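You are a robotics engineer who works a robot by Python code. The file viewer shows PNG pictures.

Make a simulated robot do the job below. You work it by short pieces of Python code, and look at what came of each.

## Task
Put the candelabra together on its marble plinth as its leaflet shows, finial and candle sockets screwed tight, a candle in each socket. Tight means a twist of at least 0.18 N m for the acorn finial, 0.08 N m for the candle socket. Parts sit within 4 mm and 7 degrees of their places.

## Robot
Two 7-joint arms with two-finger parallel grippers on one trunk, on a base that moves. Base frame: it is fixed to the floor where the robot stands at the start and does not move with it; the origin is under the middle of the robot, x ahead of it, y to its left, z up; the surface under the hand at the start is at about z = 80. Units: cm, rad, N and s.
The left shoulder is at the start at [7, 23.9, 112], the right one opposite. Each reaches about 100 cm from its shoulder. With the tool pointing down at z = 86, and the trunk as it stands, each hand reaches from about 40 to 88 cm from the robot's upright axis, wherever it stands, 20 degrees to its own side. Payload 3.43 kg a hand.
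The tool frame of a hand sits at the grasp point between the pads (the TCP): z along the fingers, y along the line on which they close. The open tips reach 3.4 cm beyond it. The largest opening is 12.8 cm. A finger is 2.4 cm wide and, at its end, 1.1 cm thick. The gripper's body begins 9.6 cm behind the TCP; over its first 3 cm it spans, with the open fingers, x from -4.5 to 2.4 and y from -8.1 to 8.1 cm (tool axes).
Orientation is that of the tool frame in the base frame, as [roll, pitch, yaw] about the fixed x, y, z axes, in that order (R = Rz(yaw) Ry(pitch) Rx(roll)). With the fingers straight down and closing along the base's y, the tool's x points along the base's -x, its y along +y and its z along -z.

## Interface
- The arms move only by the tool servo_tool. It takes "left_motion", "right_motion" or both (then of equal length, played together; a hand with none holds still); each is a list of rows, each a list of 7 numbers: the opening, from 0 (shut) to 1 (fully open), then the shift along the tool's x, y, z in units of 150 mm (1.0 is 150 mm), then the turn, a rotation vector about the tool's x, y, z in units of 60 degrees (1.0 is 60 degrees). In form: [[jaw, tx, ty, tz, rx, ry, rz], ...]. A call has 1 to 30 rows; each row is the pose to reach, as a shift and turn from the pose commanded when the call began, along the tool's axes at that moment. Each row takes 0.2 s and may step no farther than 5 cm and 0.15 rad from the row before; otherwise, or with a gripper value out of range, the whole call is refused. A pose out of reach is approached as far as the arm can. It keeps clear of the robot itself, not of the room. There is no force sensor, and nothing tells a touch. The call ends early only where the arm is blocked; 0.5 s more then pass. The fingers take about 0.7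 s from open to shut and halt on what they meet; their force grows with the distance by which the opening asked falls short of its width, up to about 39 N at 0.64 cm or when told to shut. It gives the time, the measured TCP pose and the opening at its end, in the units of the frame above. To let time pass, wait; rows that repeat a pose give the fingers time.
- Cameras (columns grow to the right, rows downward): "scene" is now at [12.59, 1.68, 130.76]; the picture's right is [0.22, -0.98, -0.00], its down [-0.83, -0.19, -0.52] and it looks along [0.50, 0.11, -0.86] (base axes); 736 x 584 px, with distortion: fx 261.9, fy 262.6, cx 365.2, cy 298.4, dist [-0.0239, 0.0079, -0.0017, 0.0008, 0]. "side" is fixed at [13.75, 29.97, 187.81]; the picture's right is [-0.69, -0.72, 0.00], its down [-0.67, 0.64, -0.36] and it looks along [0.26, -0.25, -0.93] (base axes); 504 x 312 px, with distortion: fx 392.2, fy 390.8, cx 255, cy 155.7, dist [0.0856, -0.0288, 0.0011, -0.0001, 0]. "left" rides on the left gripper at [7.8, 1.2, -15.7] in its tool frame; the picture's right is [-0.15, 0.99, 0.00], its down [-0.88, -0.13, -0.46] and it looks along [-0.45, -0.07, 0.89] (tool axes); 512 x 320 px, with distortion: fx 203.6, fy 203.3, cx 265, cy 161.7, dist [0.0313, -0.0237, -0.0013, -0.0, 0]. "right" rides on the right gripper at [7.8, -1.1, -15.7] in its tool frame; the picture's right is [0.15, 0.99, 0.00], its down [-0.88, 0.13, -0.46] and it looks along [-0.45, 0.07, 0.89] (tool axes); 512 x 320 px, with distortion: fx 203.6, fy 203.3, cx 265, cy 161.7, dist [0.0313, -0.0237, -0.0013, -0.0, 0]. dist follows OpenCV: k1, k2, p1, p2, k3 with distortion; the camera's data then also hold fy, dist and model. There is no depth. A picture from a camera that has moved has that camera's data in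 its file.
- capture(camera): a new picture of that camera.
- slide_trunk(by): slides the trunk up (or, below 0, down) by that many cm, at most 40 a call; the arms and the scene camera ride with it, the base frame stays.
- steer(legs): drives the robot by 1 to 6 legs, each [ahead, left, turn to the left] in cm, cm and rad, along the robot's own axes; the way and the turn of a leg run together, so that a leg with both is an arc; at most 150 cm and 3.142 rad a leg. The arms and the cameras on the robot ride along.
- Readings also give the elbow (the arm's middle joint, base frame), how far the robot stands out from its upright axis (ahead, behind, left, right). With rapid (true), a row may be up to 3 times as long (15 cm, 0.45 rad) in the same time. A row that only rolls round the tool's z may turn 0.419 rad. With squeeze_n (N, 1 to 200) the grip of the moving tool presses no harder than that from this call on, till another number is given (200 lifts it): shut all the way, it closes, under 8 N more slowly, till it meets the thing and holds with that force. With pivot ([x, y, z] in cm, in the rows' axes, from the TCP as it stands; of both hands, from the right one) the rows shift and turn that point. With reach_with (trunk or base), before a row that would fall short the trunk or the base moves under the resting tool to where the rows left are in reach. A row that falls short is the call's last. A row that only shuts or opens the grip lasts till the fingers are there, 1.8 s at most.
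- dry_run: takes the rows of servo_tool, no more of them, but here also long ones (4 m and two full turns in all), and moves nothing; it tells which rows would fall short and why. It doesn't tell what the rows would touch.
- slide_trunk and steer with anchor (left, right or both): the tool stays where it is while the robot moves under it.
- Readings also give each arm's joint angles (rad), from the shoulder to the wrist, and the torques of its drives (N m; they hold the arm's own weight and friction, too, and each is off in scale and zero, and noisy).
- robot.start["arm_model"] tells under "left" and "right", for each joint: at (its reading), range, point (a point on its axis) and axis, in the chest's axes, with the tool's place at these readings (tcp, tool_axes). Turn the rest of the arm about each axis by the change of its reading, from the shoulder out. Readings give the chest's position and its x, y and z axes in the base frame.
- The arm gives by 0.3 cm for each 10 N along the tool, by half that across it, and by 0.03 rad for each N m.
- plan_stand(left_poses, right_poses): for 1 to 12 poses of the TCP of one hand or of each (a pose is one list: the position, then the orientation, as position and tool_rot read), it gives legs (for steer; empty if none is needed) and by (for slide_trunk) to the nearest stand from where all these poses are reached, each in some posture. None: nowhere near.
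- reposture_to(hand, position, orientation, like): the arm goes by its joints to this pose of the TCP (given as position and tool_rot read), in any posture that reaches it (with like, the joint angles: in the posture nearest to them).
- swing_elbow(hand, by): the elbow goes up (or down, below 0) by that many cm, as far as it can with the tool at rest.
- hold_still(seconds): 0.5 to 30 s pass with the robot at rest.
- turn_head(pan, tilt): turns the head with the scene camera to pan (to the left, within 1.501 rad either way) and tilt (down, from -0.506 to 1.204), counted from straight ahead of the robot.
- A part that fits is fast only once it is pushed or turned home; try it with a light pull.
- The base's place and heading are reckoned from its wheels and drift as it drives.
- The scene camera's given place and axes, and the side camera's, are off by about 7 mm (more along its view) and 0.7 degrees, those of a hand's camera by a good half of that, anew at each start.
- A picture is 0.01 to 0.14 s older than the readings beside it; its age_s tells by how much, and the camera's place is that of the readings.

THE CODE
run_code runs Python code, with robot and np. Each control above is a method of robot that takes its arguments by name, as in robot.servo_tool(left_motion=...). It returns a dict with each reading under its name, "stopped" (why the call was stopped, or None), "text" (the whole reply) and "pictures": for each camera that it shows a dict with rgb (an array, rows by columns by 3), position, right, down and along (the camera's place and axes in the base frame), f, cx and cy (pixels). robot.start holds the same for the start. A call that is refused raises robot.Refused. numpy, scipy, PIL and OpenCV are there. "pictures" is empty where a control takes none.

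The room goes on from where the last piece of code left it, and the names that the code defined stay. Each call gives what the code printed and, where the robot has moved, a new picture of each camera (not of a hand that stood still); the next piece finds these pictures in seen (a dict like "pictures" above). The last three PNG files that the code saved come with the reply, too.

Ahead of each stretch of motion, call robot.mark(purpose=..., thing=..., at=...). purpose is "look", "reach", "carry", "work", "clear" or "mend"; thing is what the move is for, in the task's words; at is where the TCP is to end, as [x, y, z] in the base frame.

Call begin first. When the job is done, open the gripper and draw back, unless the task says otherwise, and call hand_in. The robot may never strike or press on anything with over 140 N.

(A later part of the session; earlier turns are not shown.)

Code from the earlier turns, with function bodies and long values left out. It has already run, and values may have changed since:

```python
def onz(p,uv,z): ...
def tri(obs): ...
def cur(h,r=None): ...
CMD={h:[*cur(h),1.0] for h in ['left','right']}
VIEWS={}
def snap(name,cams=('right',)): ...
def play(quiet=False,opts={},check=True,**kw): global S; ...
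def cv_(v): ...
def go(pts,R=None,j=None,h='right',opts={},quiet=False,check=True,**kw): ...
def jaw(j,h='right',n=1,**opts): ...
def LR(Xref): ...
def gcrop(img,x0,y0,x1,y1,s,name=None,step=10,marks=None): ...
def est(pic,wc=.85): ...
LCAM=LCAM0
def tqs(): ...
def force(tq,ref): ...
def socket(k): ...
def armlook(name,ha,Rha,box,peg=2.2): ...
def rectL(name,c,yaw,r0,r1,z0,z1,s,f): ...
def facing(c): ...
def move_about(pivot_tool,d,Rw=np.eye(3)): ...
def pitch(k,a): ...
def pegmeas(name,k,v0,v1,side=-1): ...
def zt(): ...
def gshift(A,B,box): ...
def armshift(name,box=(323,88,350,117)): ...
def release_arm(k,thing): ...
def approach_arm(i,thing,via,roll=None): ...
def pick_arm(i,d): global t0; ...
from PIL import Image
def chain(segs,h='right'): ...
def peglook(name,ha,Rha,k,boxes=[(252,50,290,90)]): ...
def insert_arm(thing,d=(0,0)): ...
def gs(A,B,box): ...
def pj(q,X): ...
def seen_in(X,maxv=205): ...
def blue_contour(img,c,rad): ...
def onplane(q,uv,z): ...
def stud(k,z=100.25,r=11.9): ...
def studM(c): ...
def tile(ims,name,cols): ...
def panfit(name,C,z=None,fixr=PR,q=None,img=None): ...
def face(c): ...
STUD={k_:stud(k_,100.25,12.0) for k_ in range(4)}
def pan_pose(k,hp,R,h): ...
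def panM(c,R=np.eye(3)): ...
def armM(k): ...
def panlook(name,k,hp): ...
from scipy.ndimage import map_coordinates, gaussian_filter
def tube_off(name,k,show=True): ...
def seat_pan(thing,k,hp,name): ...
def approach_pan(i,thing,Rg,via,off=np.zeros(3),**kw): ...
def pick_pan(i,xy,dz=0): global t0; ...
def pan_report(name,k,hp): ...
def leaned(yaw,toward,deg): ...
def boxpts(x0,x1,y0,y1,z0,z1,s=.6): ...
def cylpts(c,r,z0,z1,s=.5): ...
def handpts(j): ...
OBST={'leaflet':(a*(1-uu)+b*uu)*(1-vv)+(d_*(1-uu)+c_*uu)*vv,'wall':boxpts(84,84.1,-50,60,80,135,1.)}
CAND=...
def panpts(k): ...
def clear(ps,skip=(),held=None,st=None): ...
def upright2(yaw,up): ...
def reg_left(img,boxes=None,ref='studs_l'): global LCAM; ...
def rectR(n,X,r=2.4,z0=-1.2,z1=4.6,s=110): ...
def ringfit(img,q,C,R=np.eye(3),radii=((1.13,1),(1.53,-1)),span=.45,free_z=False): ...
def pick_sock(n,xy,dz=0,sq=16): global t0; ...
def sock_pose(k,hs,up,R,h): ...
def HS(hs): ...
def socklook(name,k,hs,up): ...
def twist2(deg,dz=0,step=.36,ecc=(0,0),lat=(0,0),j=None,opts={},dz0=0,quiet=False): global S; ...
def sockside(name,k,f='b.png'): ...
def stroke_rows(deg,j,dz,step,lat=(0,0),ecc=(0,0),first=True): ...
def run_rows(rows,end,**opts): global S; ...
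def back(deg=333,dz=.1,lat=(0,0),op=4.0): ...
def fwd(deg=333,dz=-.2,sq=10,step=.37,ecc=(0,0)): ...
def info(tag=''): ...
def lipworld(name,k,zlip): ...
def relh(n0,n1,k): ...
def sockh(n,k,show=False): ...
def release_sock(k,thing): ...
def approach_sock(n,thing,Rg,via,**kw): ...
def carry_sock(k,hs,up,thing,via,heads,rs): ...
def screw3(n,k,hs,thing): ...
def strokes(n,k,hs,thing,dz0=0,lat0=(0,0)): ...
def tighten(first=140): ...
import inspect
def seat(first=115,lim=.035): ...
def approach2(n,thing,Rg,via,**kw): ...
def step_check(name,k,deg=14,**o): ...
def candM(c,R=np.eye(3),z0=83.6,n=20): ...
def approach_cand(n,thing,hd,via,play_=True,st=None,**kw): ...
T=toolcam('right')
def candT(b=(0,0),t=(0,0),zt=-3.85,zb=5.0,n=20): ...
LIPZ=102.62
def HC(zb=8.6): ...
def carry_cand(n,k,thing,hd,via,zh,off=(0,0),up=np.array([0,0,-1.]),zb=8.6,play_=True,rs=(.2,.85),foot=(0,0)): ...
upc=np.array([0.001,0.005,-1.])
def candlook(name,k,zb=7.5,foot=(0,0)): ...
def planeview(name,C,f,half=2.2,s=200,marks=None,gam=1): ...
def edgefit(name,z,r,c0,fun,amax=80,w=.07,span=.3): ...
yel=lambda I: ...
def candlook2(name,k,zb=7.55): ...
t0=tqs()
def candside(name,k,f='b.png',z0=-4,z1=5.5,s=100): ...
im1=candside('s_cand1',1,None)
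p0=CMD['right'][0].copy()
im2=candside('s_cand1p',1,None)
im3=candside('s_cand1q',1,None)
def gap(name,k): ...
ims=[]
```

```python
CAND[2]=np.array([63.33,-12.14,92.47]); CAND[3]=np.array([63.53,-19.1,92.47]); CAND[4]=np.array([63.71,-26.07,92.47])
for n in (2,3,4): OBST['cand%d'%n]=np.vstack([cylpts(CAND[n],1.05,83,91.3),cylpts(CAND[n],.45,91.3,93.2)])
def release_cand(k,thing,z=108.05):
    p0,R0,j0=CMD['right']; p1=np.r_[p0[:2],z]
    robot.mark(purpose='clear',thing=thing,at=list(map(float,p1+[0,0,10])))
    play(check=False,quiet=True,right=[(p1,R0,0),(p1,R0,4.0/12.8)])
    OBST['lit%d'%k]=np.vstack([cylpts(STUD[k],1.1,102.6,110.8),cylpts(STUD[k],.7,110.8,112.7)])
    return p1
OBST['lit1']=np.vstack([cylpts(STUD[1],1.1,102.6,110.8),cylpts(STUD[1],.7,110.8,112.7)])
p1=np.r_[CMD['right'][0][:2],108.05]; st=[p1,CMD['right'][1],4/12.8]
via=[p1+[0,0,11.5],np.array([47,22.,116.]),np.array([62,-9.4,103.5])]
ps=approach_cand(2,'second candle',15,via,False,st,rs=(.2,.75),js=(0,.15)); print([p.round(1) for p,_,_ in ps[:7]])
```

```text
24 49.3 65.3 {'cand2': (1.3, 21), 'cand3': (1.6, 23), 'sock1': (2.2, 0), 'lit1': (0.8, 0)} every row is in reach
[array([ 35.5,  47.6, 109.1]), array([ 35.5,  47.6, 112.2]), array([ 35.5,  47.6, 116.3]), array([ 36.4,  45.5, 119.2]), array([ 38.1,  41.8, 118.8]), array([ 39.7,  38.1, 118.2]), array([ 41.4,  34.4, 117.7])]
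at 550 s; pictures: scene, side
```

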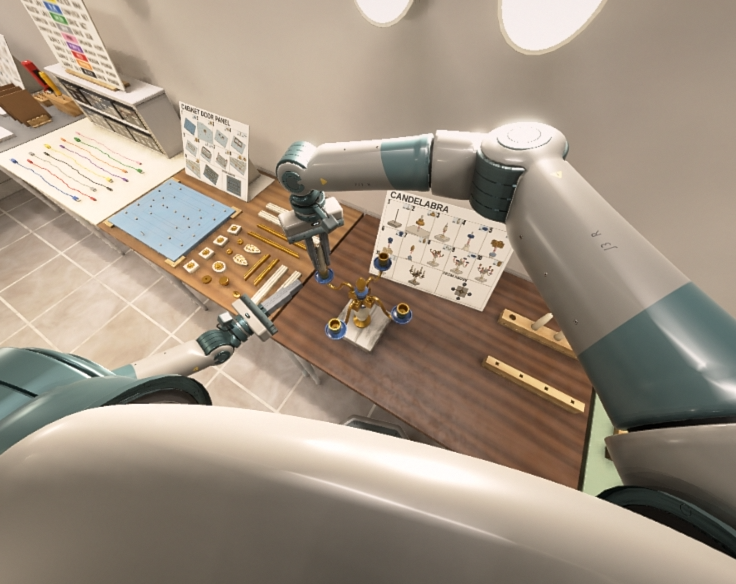

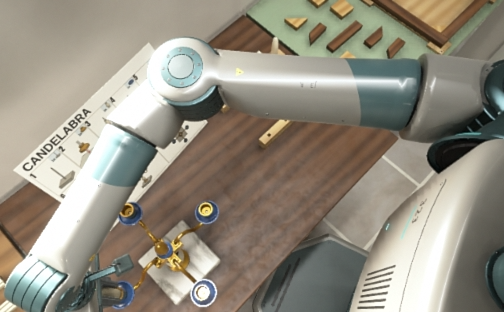

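```python
def release_cand(k,thing,z=108.05,rows=2):
    p0,R0,j0=CMD['right']; p1=np.r_[p0[:2],z]
    robot.mark(purpose='clear',thing=thing,at=list(map(float,p1+[0,0,10])))
    play(check=False,quiet=True,right=[(p1,R0,0)]*rows+[(p1,R0,4.4/12.8)])
    OBST['lit%d'%k]=np.vstack([cylpts(STUD[k],1.1,102.6,110.8),cylpts(STUD[k],.7,110.8,112.7)])
    return p1
p1=release_cand(1,'first candle'); v=snap('r_cand1',('left',))
approach_cand(2,'second candle',15,[p1+[0,0,11.5],np.array([47,22.,116.]),np.array([62,-9.4,103.5])],rs=(.2,.75),js=(0,.15))
```

```text
24 49.3 65.2 {'cand2': (1.3, 21), 'cand3': (1.6, 23), 'sock1': (2.2, 0), 'lit1': (1.0, 0)} every row is in reach
right t 557.0 p [ 63.5  -12.13  88.55] err [ 0.17  0.01 -0.05] rerr [0.002 0.003 0.002] open 4.77 chest z 139.86 
    q [1.293, 0.941, -1.927, 1.491, -1.712, 0.981, -2.431] tq [23.09, 3.86, 6.59, -0.32, 0.4, 0.26, -0.04]
cam-cmd [ 0.069 -0.16  -0.111]
at 557 s; pictures: scene, right, left, side, a.png, b.png
```

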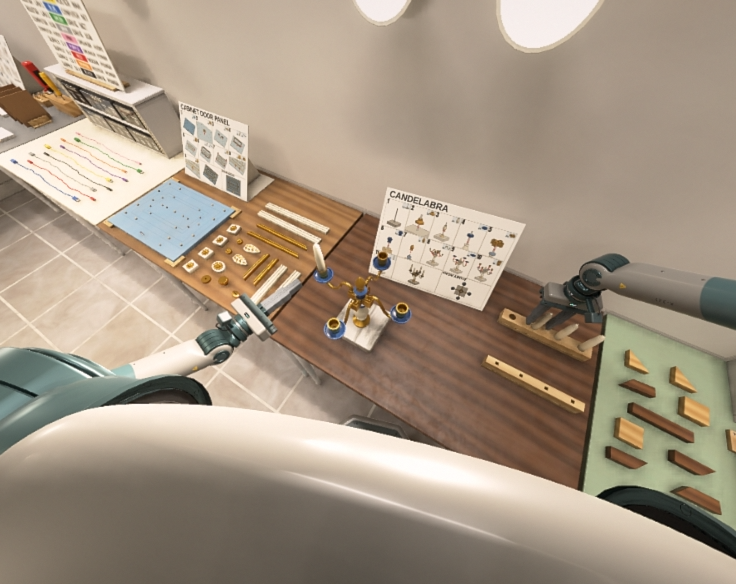

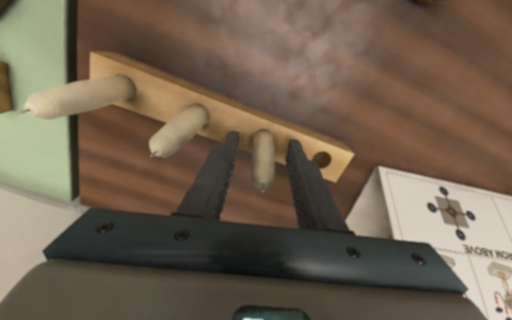

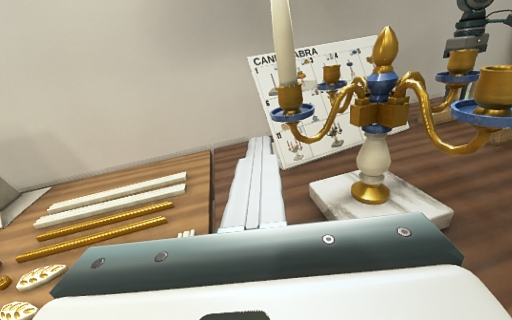

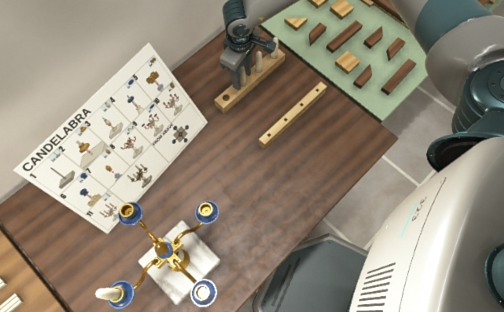

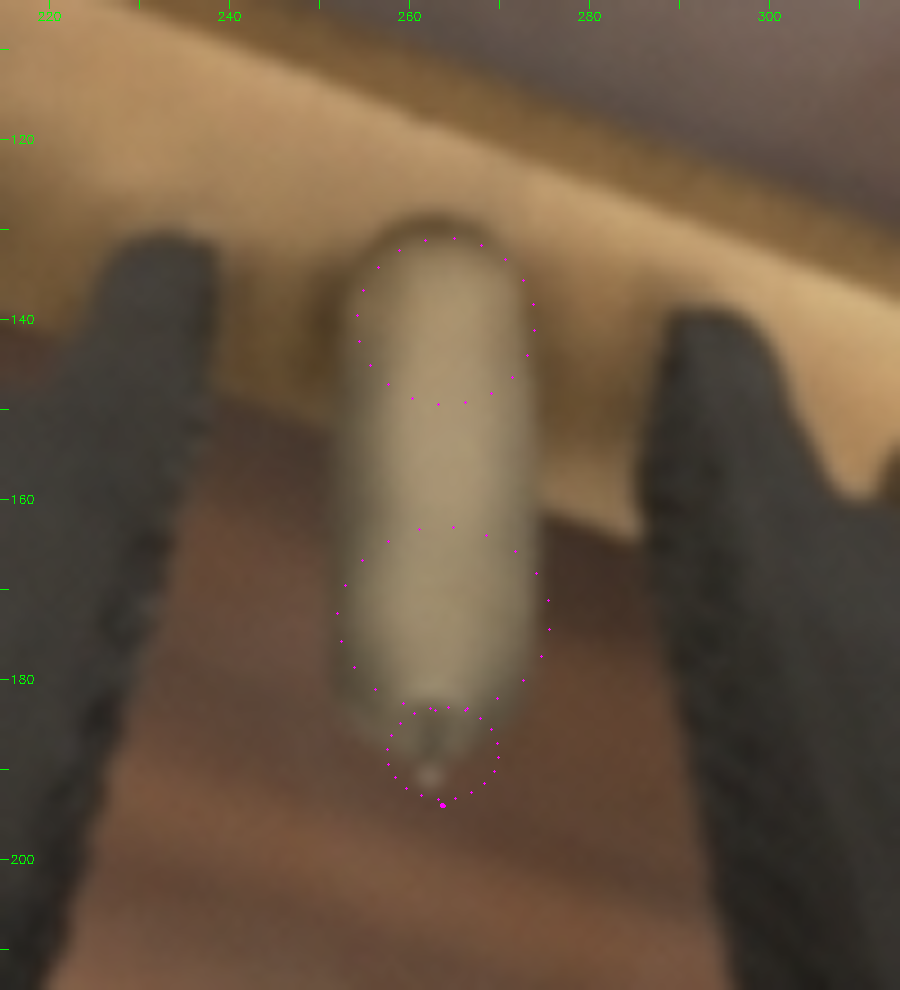

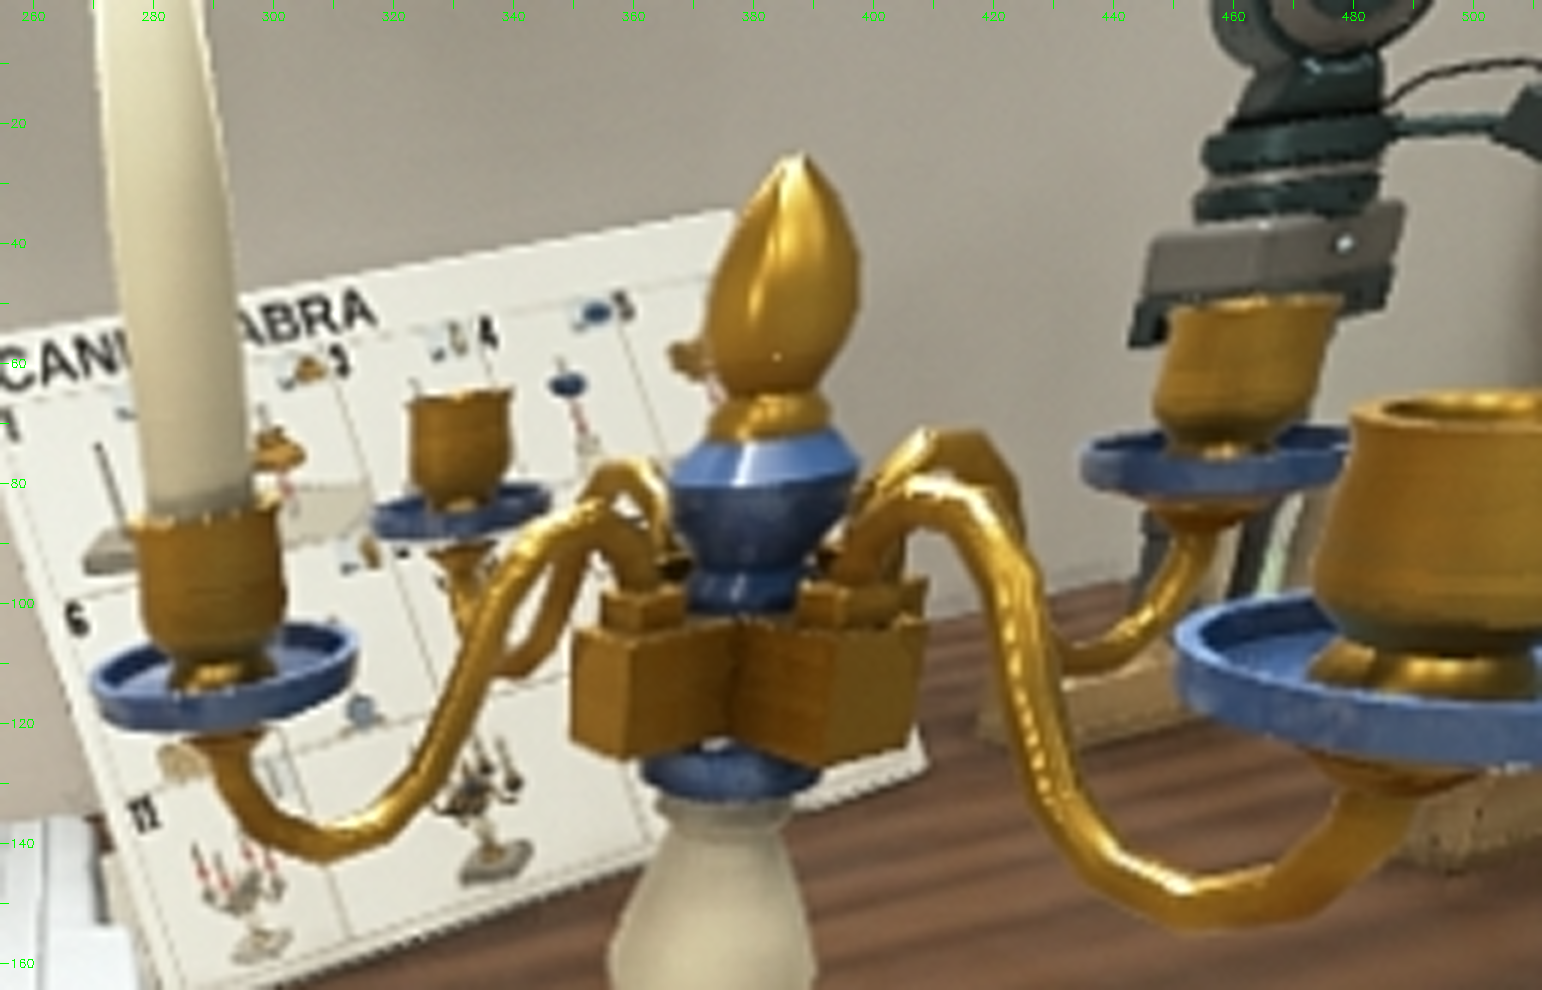

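```python
def grip_cand(n):
    global t0
    t0=tqs(); jaw(0,n=2,squeeze_n=15,quiet=True) if False else play(opts=dict(squeeze_n=15),check=False,quiet=True,right=[(CMD['right'][0],CMD['right'][1],0)]*2); info('grip')
    v=snap('g_cand%d'%n,('right',)); pic=v['right']; p,R=est(pic,.5); zt_=p[2]-92.47; zr=p[2]-83.6
    ref=VIEWS['g_cand1_r']['rgb'].astype(np.float32).mean(2); im=pic['rgb'].astype(np.float32).mean(2)
    tile([Image.fromarray(np.array(gcrop(VIEWS[x+'_r']['rgb'],235,115,295,205,9,None,marks=pj(T,candT())))) for x in ('g_cand1','g_cand%d'%n)],'c.png',2)
    return p[2]-81.0
zb=grip_cand(2); print(zb)
via=[np.array([58,8,107.]),np.array([50.2,30.5,113.2])]
carry_cand(2,0,'second candle',60,via,LIPZ+zb+.45,up=upc,zb=zb,foot=(.14,.02))
t0=tqs(); v=candlook2('o_cand2',0,zb)
```

```text
grip t 559.0 p [ 63.47 -12.14  88.56] err [ 0.14  0.   -0.04] open 1.95 q7 -2.431 F [ 0.2  0.4 -2.3] tz (-0.02, 0.0018)
7.528004836967128
20 53.8 62.1 {'cand3': (3.0, 0), 'stud0': (2.8, 19), 'pan0': (3.2, 19), 'sock0': (0.4, 19)} every row is in reach [array([ 63.3, -12.1,  89.6]), array([ 63.3, -12.1,  92.6]), array([ 63.1, -11.2,  96.5]), array([62.2, -8. , 98.7])]
right t 564.0 p [ 48.18  35.85 110.57] err [ 0.15 -0.08 -0.03] rerr [ 0.002 -0.001  0.001] open 1.95 chest z 140.37 
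    q [1.58, 0.096, -1.751, 1.471, -1.545, 1.388, -2.466] tq [30.31, -0.2, 8.16, -1.02, 0.31, 0.23, -0.07]
foot over lip 0.39 foot-stud [0.19 0.12] rg [-0.46 -0.89] tx [-0.5  -0.87] ty [-0.87  0.5 ]
lip (array([0.192, 0.158]), 'free r', array([0.233, 0.172]), np.float64(1.513), 'rms', 0.061)
foot (array([0.168, 0.01 ]), 'free r', array([0.182, 0.012]), np.float64(1.008), 'rms', 0.02)
at 564 s; pictures: scene, right, left, side, c.png, a.png, b.png
```

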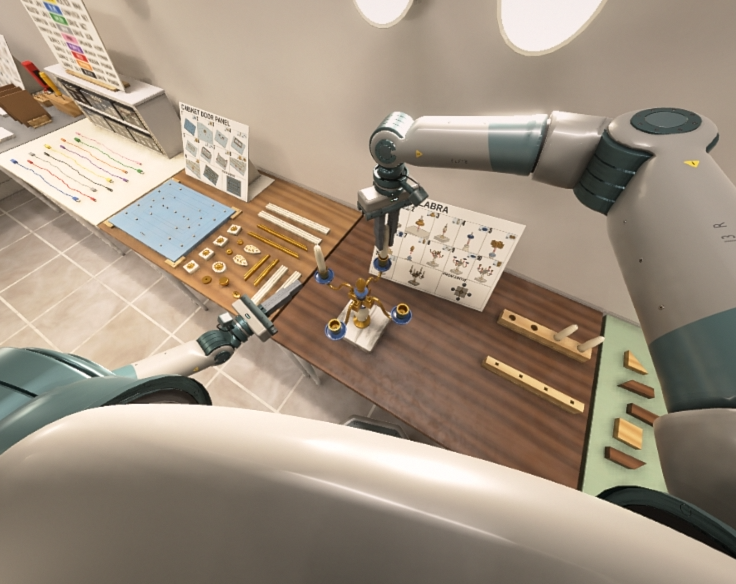

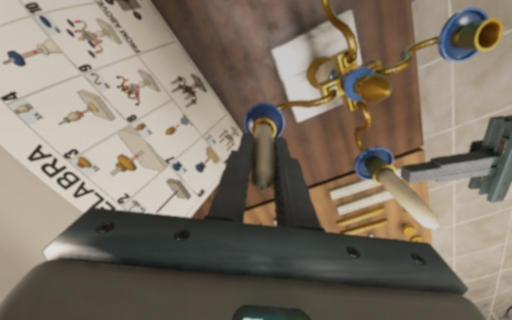

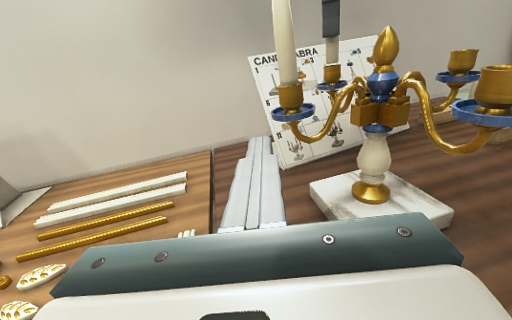

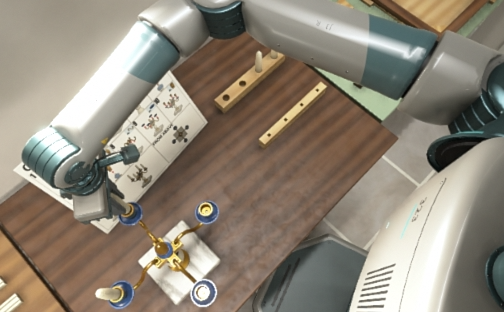

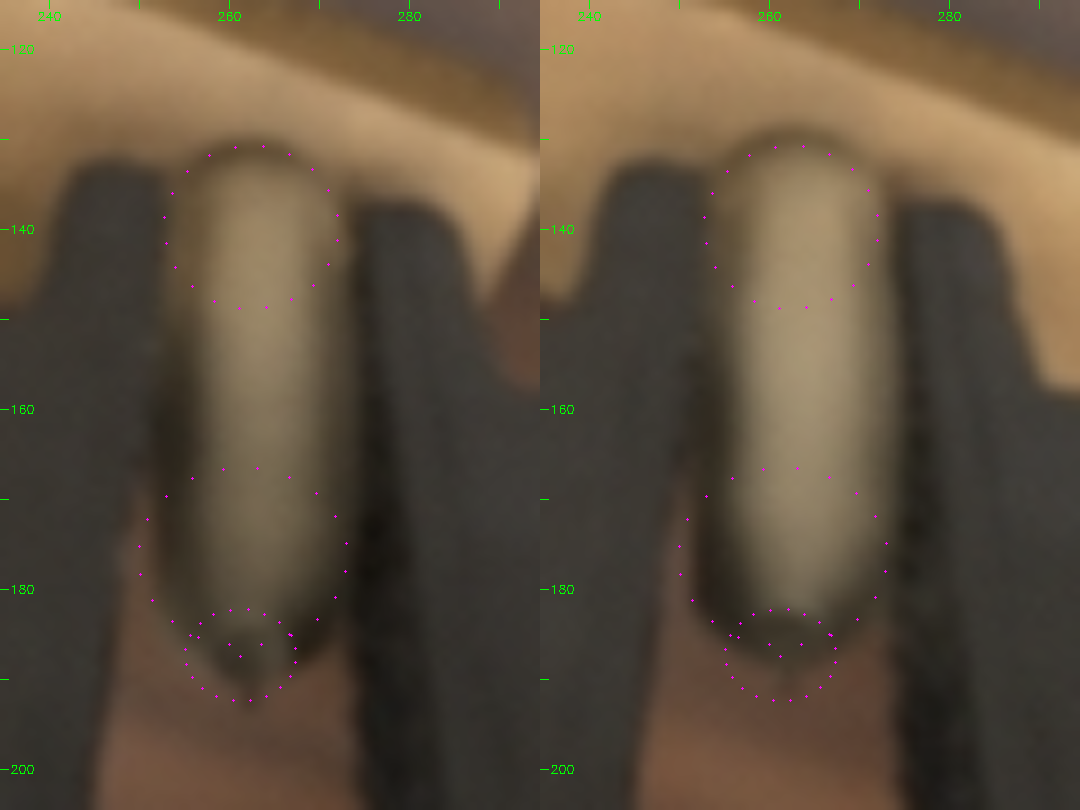

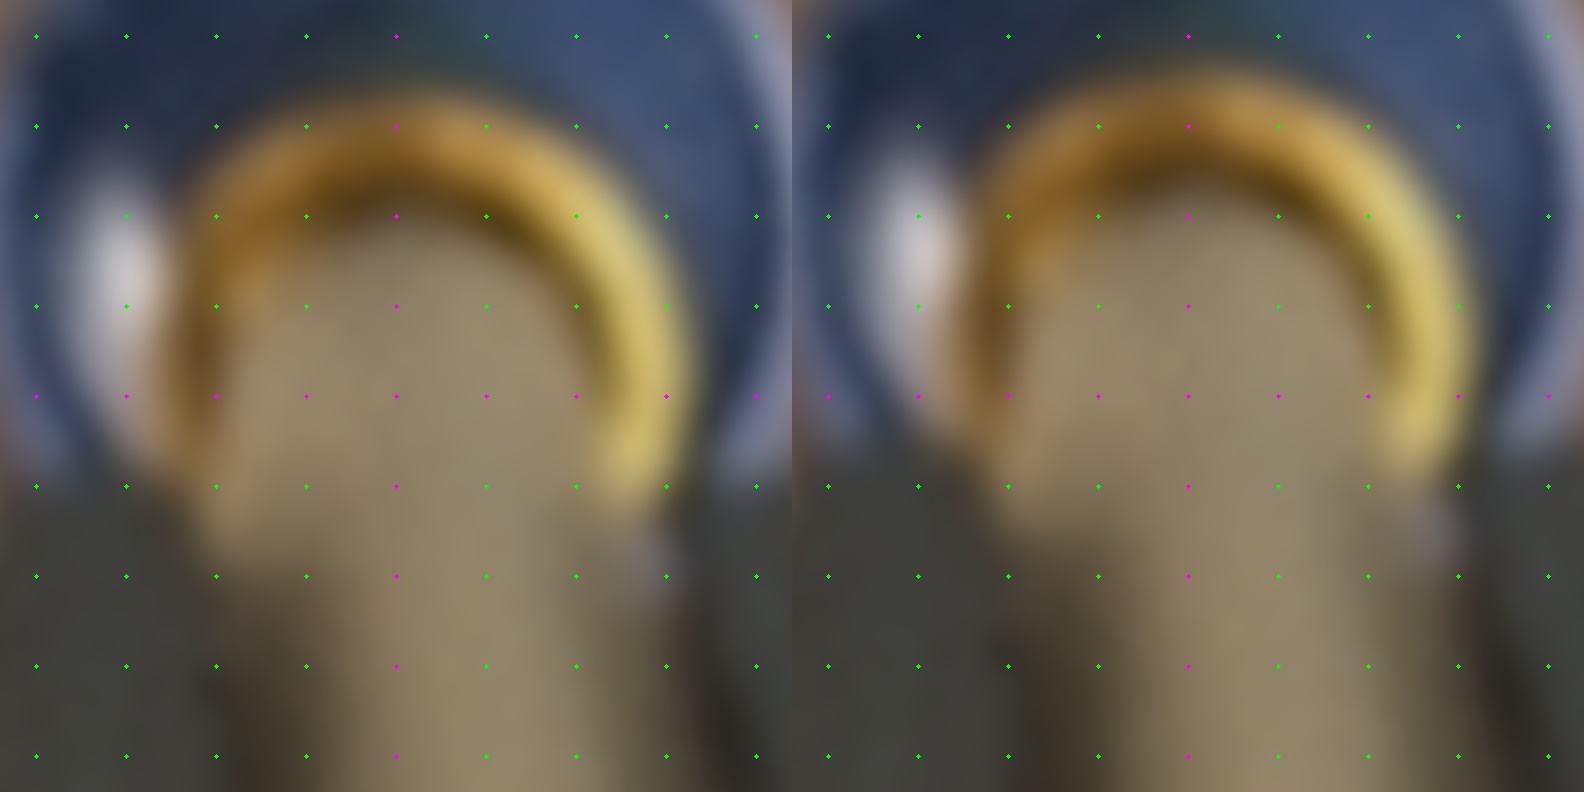

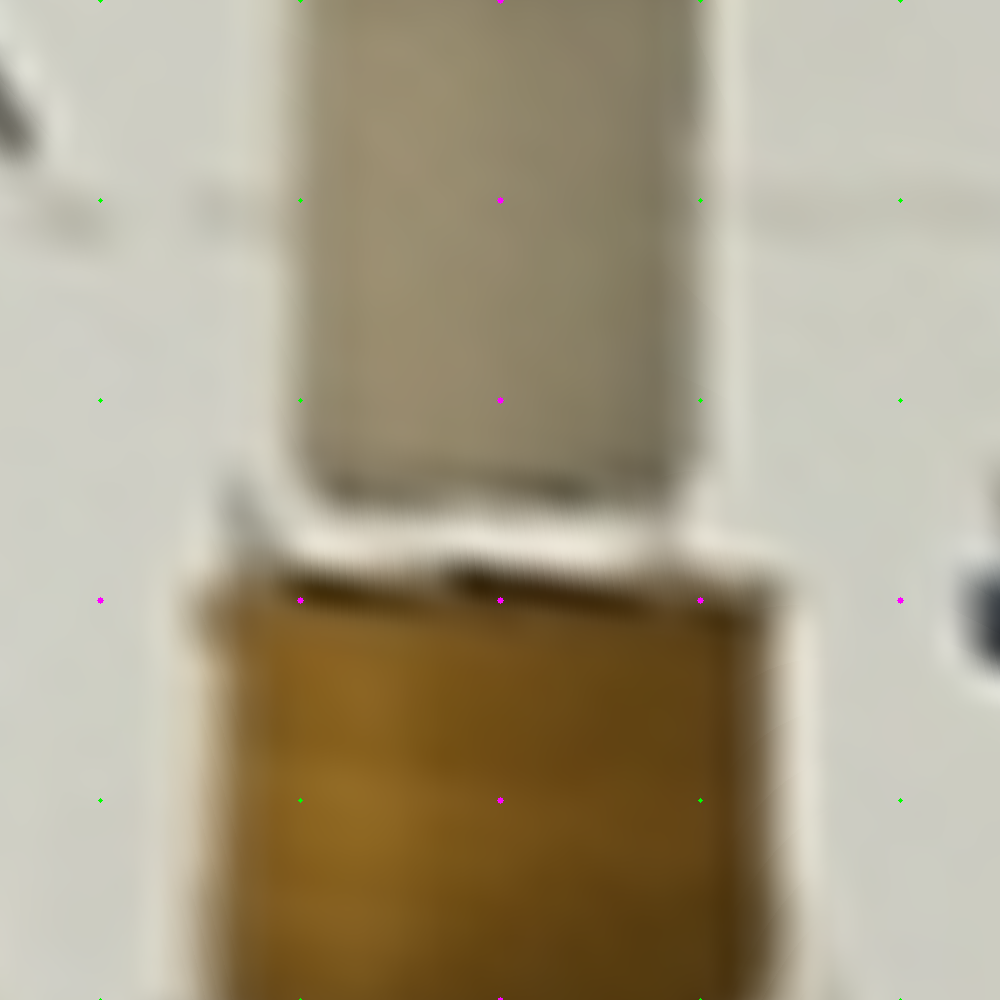

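```python
def insert_cand(n,k,d,zb,dip=.95):
    p0=CMD['right'][0].copy(); dx,dy=d
    go([p0+[dx,dy,-.02],p0+[dx,dy,-.1],p0+[dx,dy,-dip]],n=4,blend=.03,ease=False,quiet=True); info('dip')
    F=force(tqs(),t0); e=cur('right')[0][2]-CMD['right'][0][2]
    if F[2]>4.5 or e>.2: print('resists'); candlook2('o_cand%db'%n,k,zb); return False
    go([np.r_[CMD['right'][0][:2],LIPZ-2.25+zb-.2]],v=.8,quiet=True); info('home')
    candside('s_cand%d'%n,k,'b.png'); print(gap('s_cand%d'%n,k))
    gcrop(VIEWS['s_cand%d_r'%n]['rgb'],230,100,300,205,8,'a.png'); return True
insert_cand(2,0,(-.075,.04),zb)
```

```text
dip t 565.1 p [ 47.85  35.88 109.89] err [-0.1  -0.09  0.24] open 1.95 q7 -2.463 F [ 1.1 -1.   6.9] tz (-0.12, 0.0014)
resists
foot over lip -0.14 foot-stud [-0.04  0.17] rg [-0.46 -0.89] tx [-0.5  -0.87] ty [-0.87  0.5 ]
lip (array([ 0.074, -0.002]), 'free r', array([0.104, 0.006]), np.float64(1.522), 'rms', 0.059)
foot (array([ 0.054, -0.012]), 'free r', array([ 0.04 , -0.011]), np.float64(1.032), 'rms', 0.006)
at 565 s; pictures: scene, right, left, side, a.png, b.png
```

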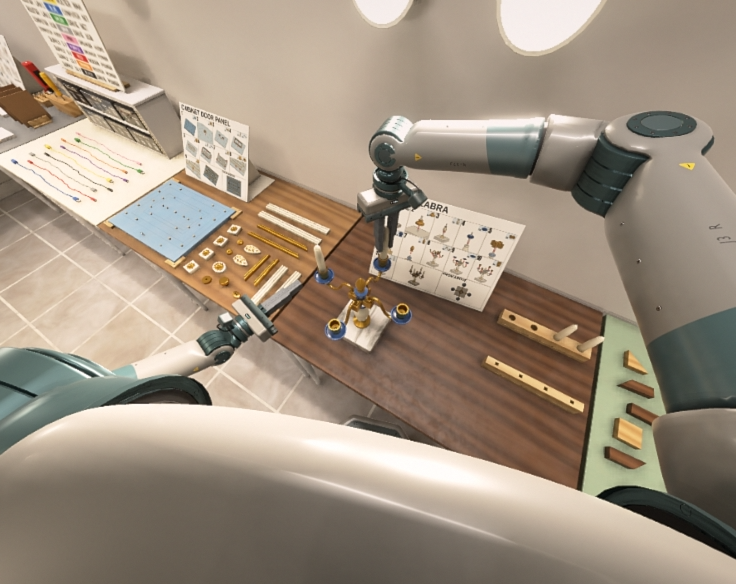

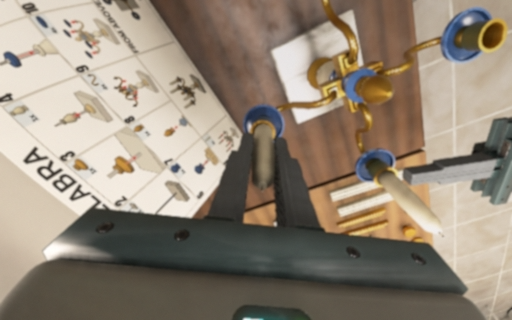

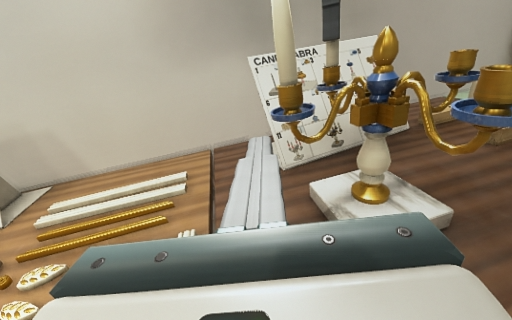

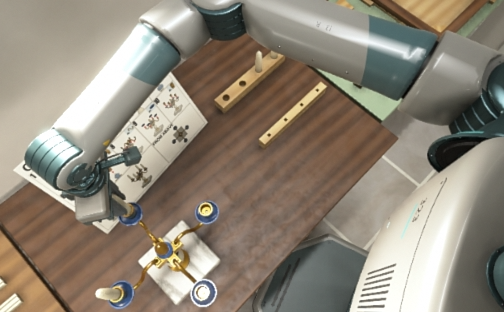

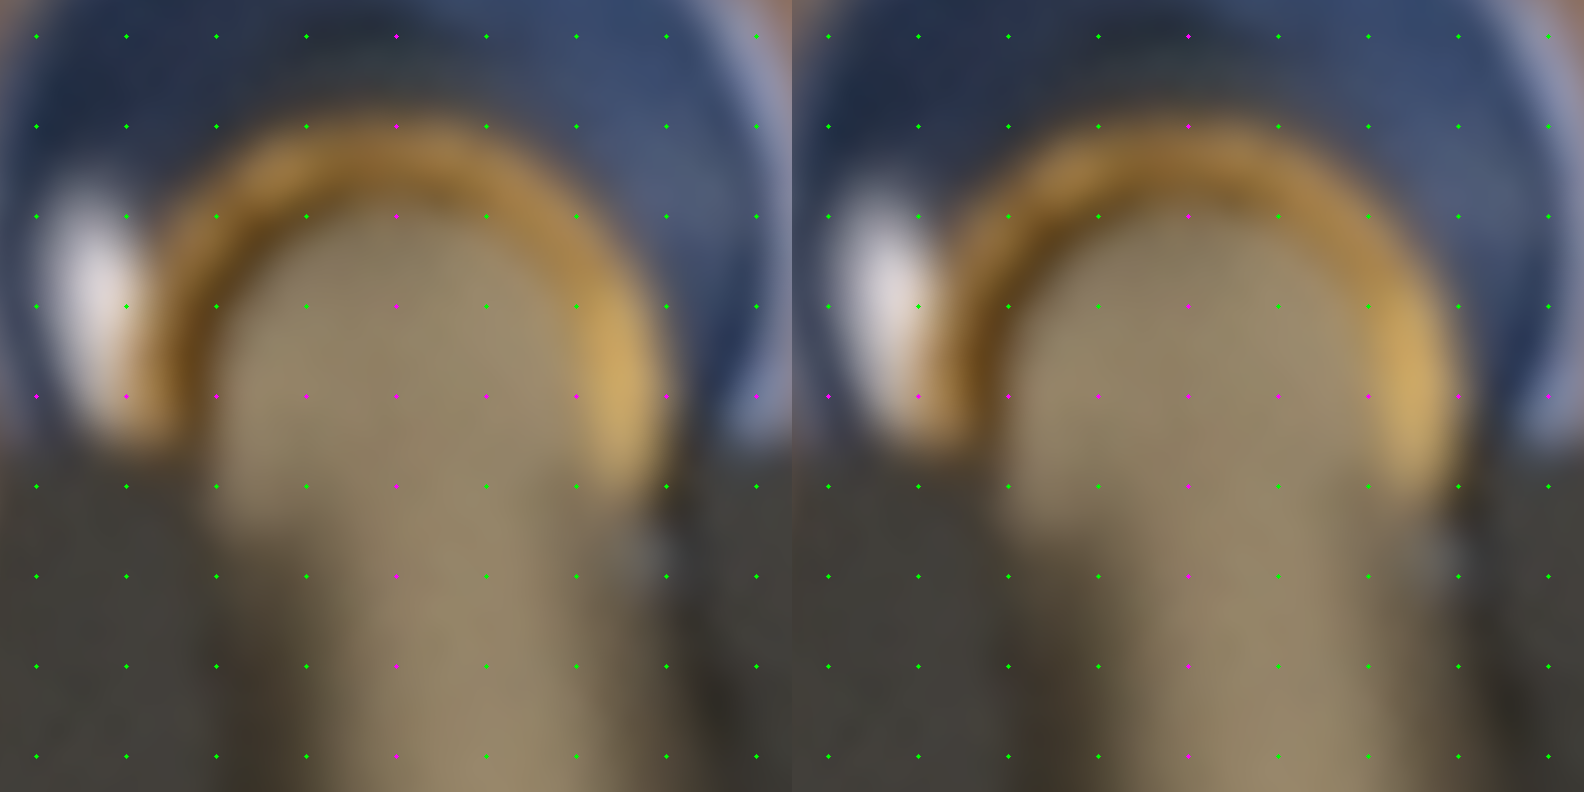

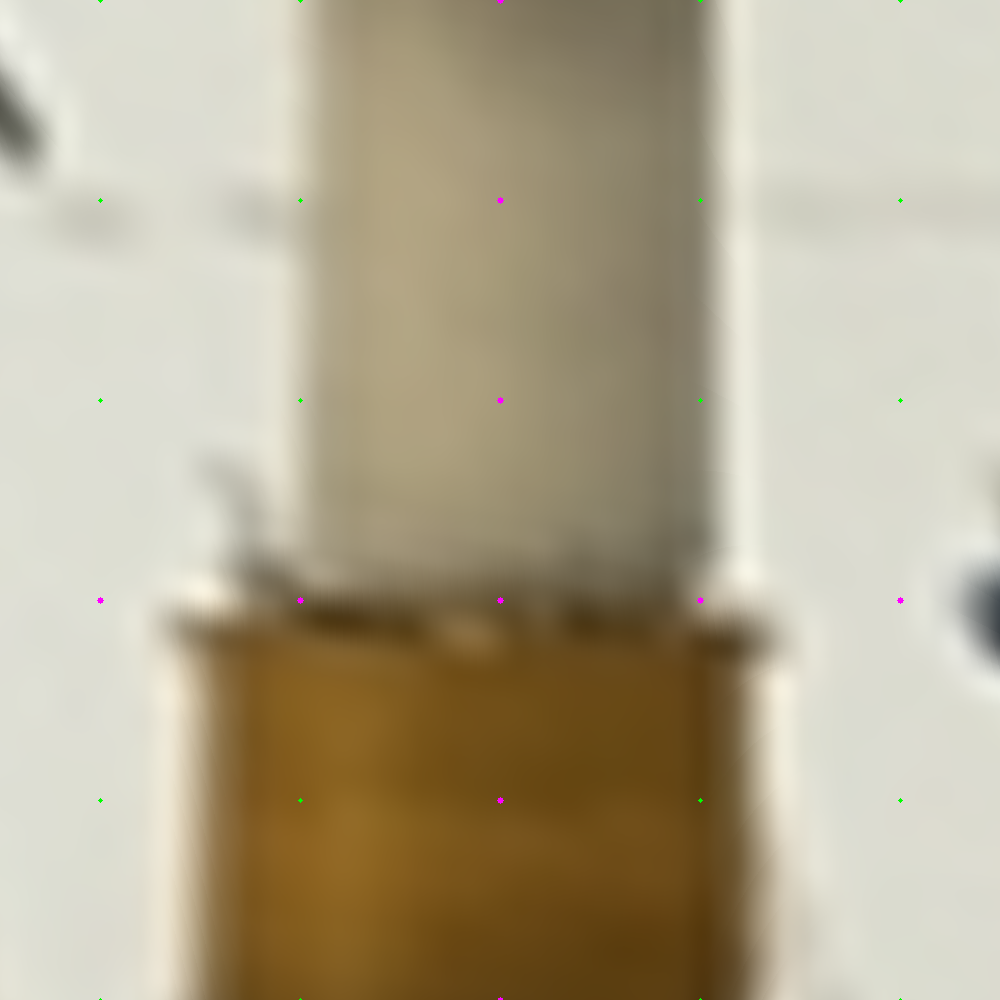

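```python
p0=CMD['right'][0].copy(); R0=CMD['right'][1]
robot.mark(purpose='mend',thing='second candle',at=list(map(float,p0+[.15,.13,-.1])))
play(right=[(p0+d,R0,0) for d in ([.04,.035,.2],[.1,.09,.22],[.16,.14,.2],[.16,.14,.05],[.15,.13,-.1])],quiet=True); info('slid')
v=candlook2('o_cand2c',0,zb)
```

```text
slid t 566.5 p [ 48.19  36.15 109.72] err [0.09 0.05 0.17] open 1.95 q7 -2.471 F [-0.2 -0.5  0.1] tz (-0.16, 0.0014)
foot over lip -0.45 foot-stud [0.21 0.27] rg [-0.46 -0.89] tx [-0.5  -0.87] ty [-0.87  0.5 ]
lip (array([0.225, 0.147]), 'free r', array([0.271, 0.16 ]), np.float64(1.509), 'rms', 0.055)
foot (array([0.039, 0.043]), 'free r', array([-0.026,  0.037]), np.float64(1.076), 'rms', 0.017)
at 566 s; pictures: scene, right, left, side, a.png, b.png
```

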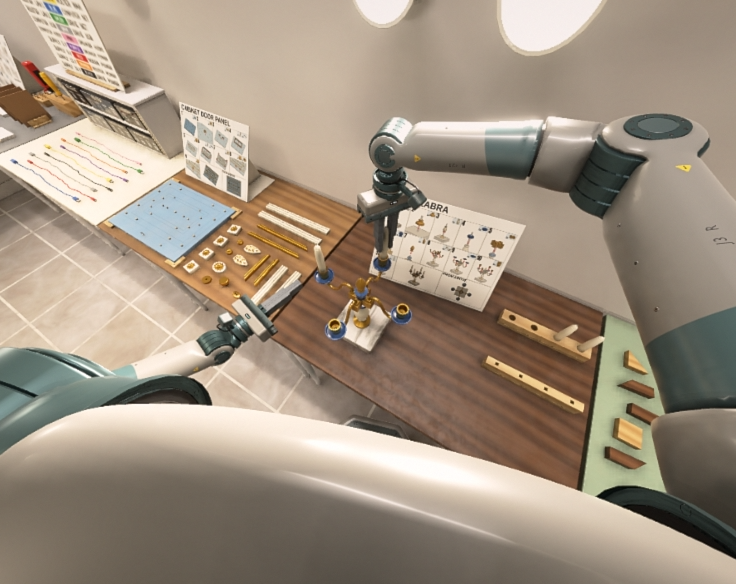

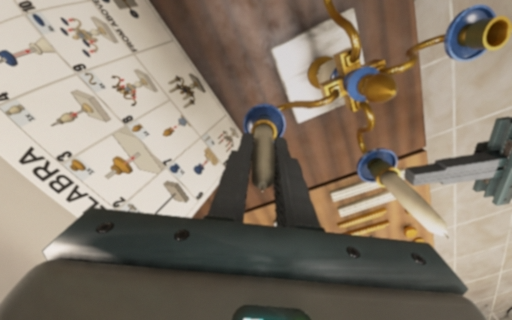

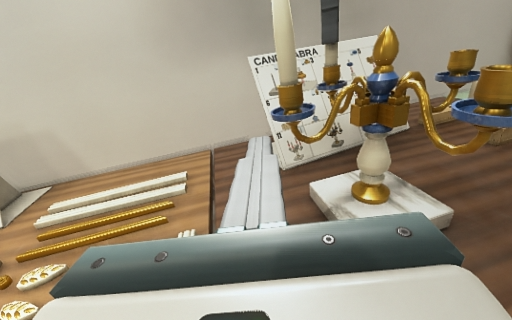

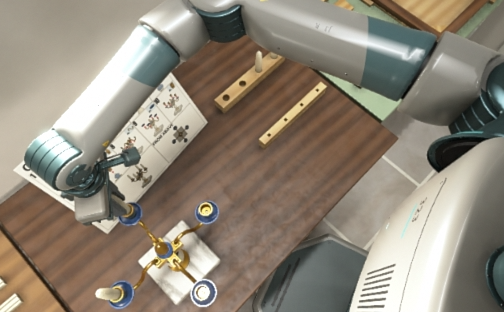

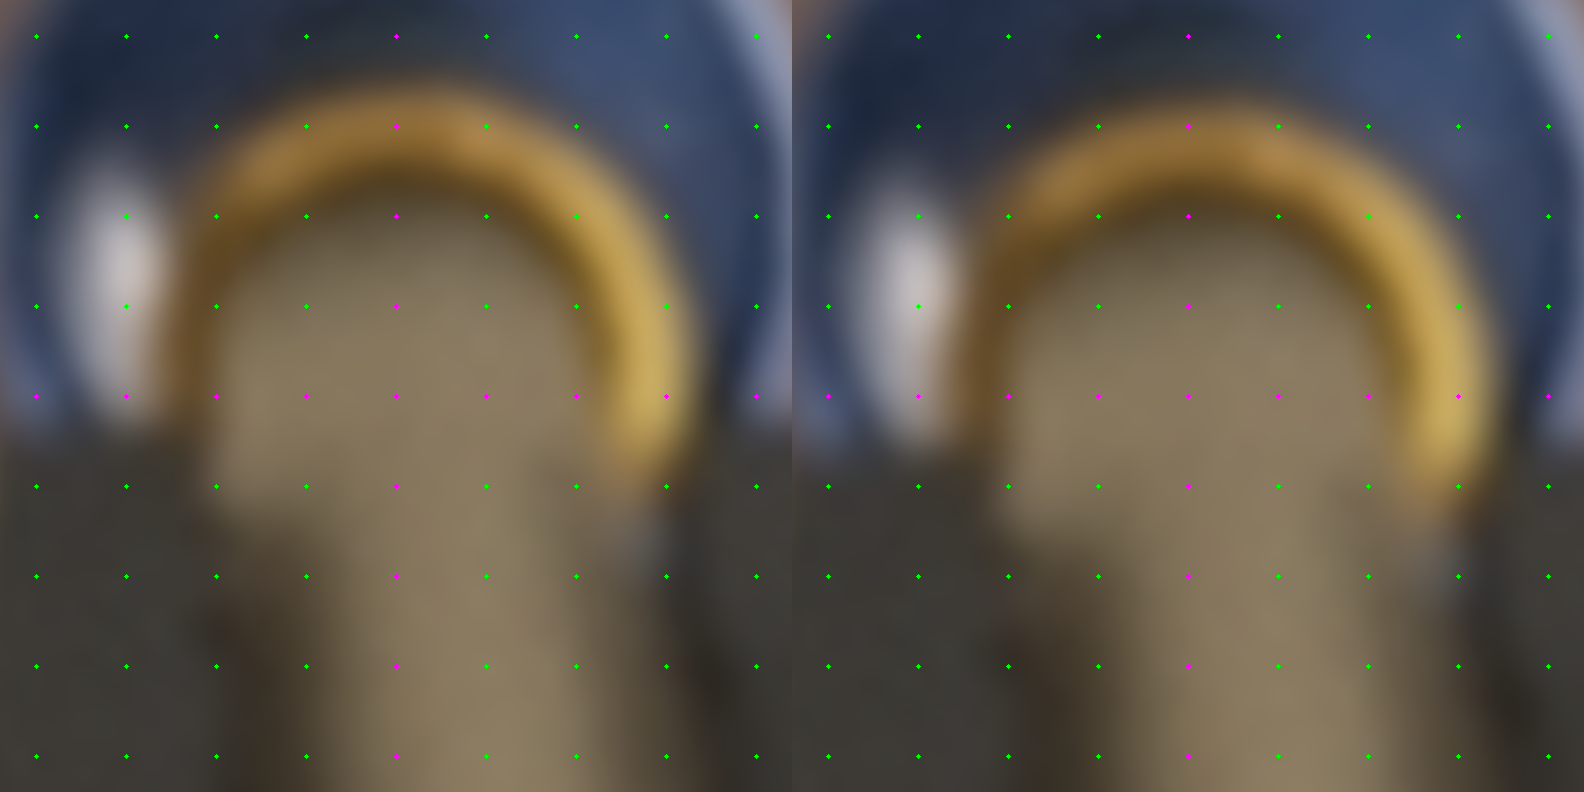

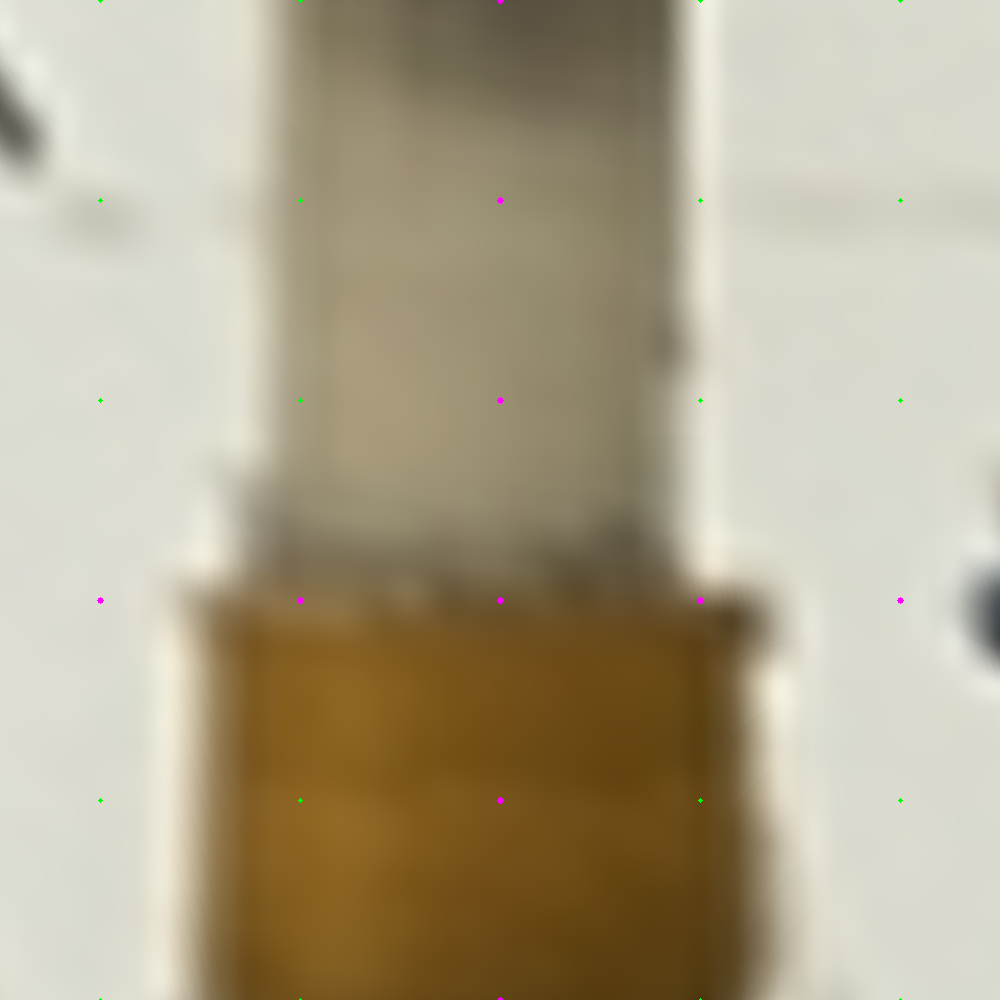

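```python
p0=CMD['right'][0].copy(); ph=np.r_[p0[:2]+[-.07,-.08],LIPZ-2.25+zb-.2]
robot.mark(purpose='carry',thing='second candle',at=list(map(float,ph)))
go([ph],v=.8,quiet=True); info('home')
candside('s_cand2',0,'b.png'); print(gap('s_cand2',0), gap('o_cand2',0), gap('o_cand2c',0))
gcrop(VIEWS['s_cand2_r']['rgb'],230,100,300,205,8,'a.png')
```

```text
home t 567.7 p [ 47.96  35.97 107.87] err [-0.07 -0.05  0.17] open 1.95 q7 -2.468 F [ 0.1 -0.6  3.4] tz (-0.16, 0.0014)
(np.float64(1.66), np.float64(-3.14), np.float64(4.8)) (np.float64(4.42), np.float64(-3.12), np.float64(7.54)) (np.float64(3.42), np.float64(-3.12), np.float64(6.54))
at 568 s; pictures: scene, right, side, b.png, a.png
```

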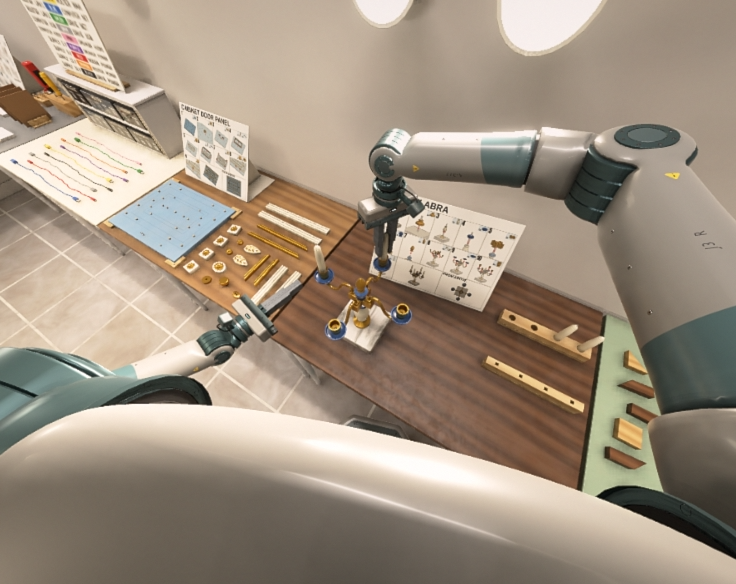

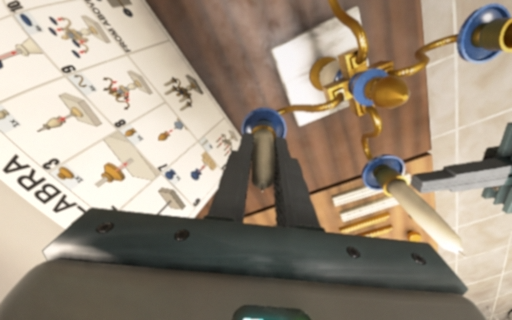

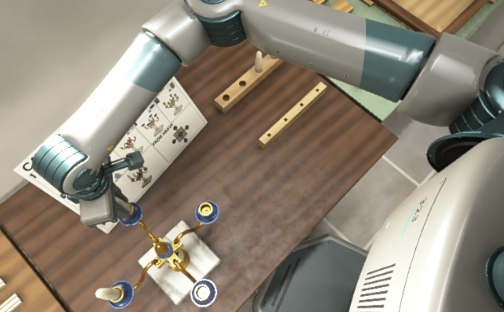

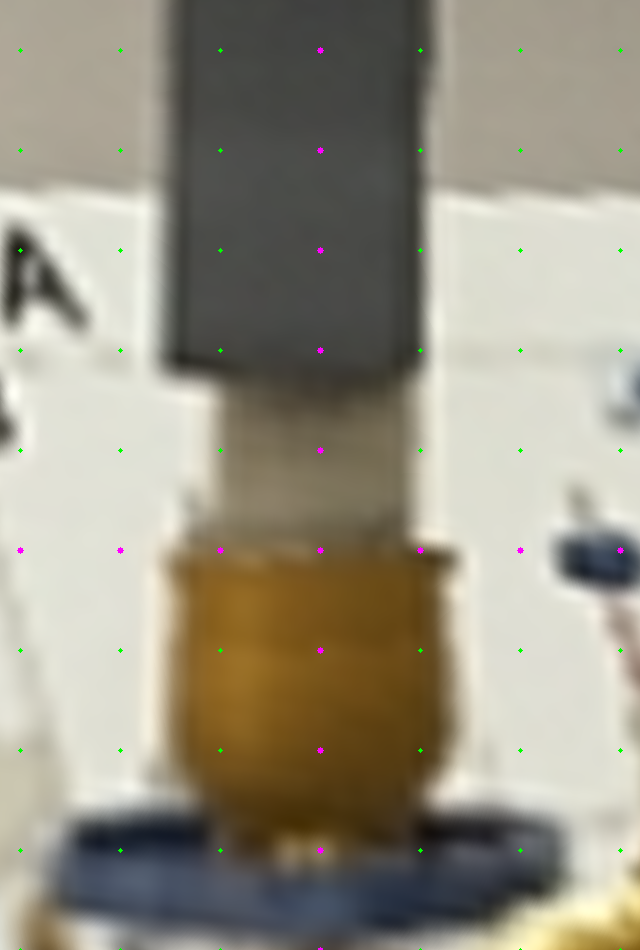

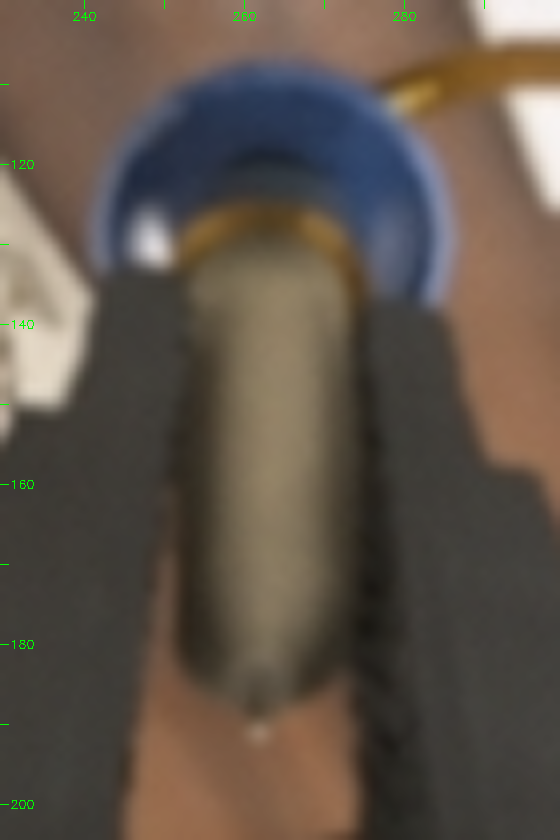

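```python
p1=release_cand(0,'second candle',107.9,rows=1)
approach_cand(3,'third candle',15,[p1+[0,0,11.5],np.array([55.5,8.,114.]),np.array([62.7,-16.3,103.5])],rs=(.22,.75),js=(0,.15))
```

```text
22 50.6 62.2 {'cand3': (1.3, 19), 'cand4': (1.6, 21), 'sock0': (2.1, 0), 'lit0': (1.1, 0)} every row is in reach
right t 574.0 p [ 63.61 -19.3   88.71] err [ 0.08 -0.2   0.11] rerr [-0.001 -0.001 -0.001] open 4.84 chest z 140.33 
    q [1.274, 1.047, -1.923, 1.463, -1.679, 0.949, -2.571] tq [22.26, 5.49, 6.88, -0.71, 0.28, 0.24, -0.06]
cam-cmd [-0.027 -0.391  0.072]
at 574 s; pictures: scene, right, left, side, a.png, b.png
```

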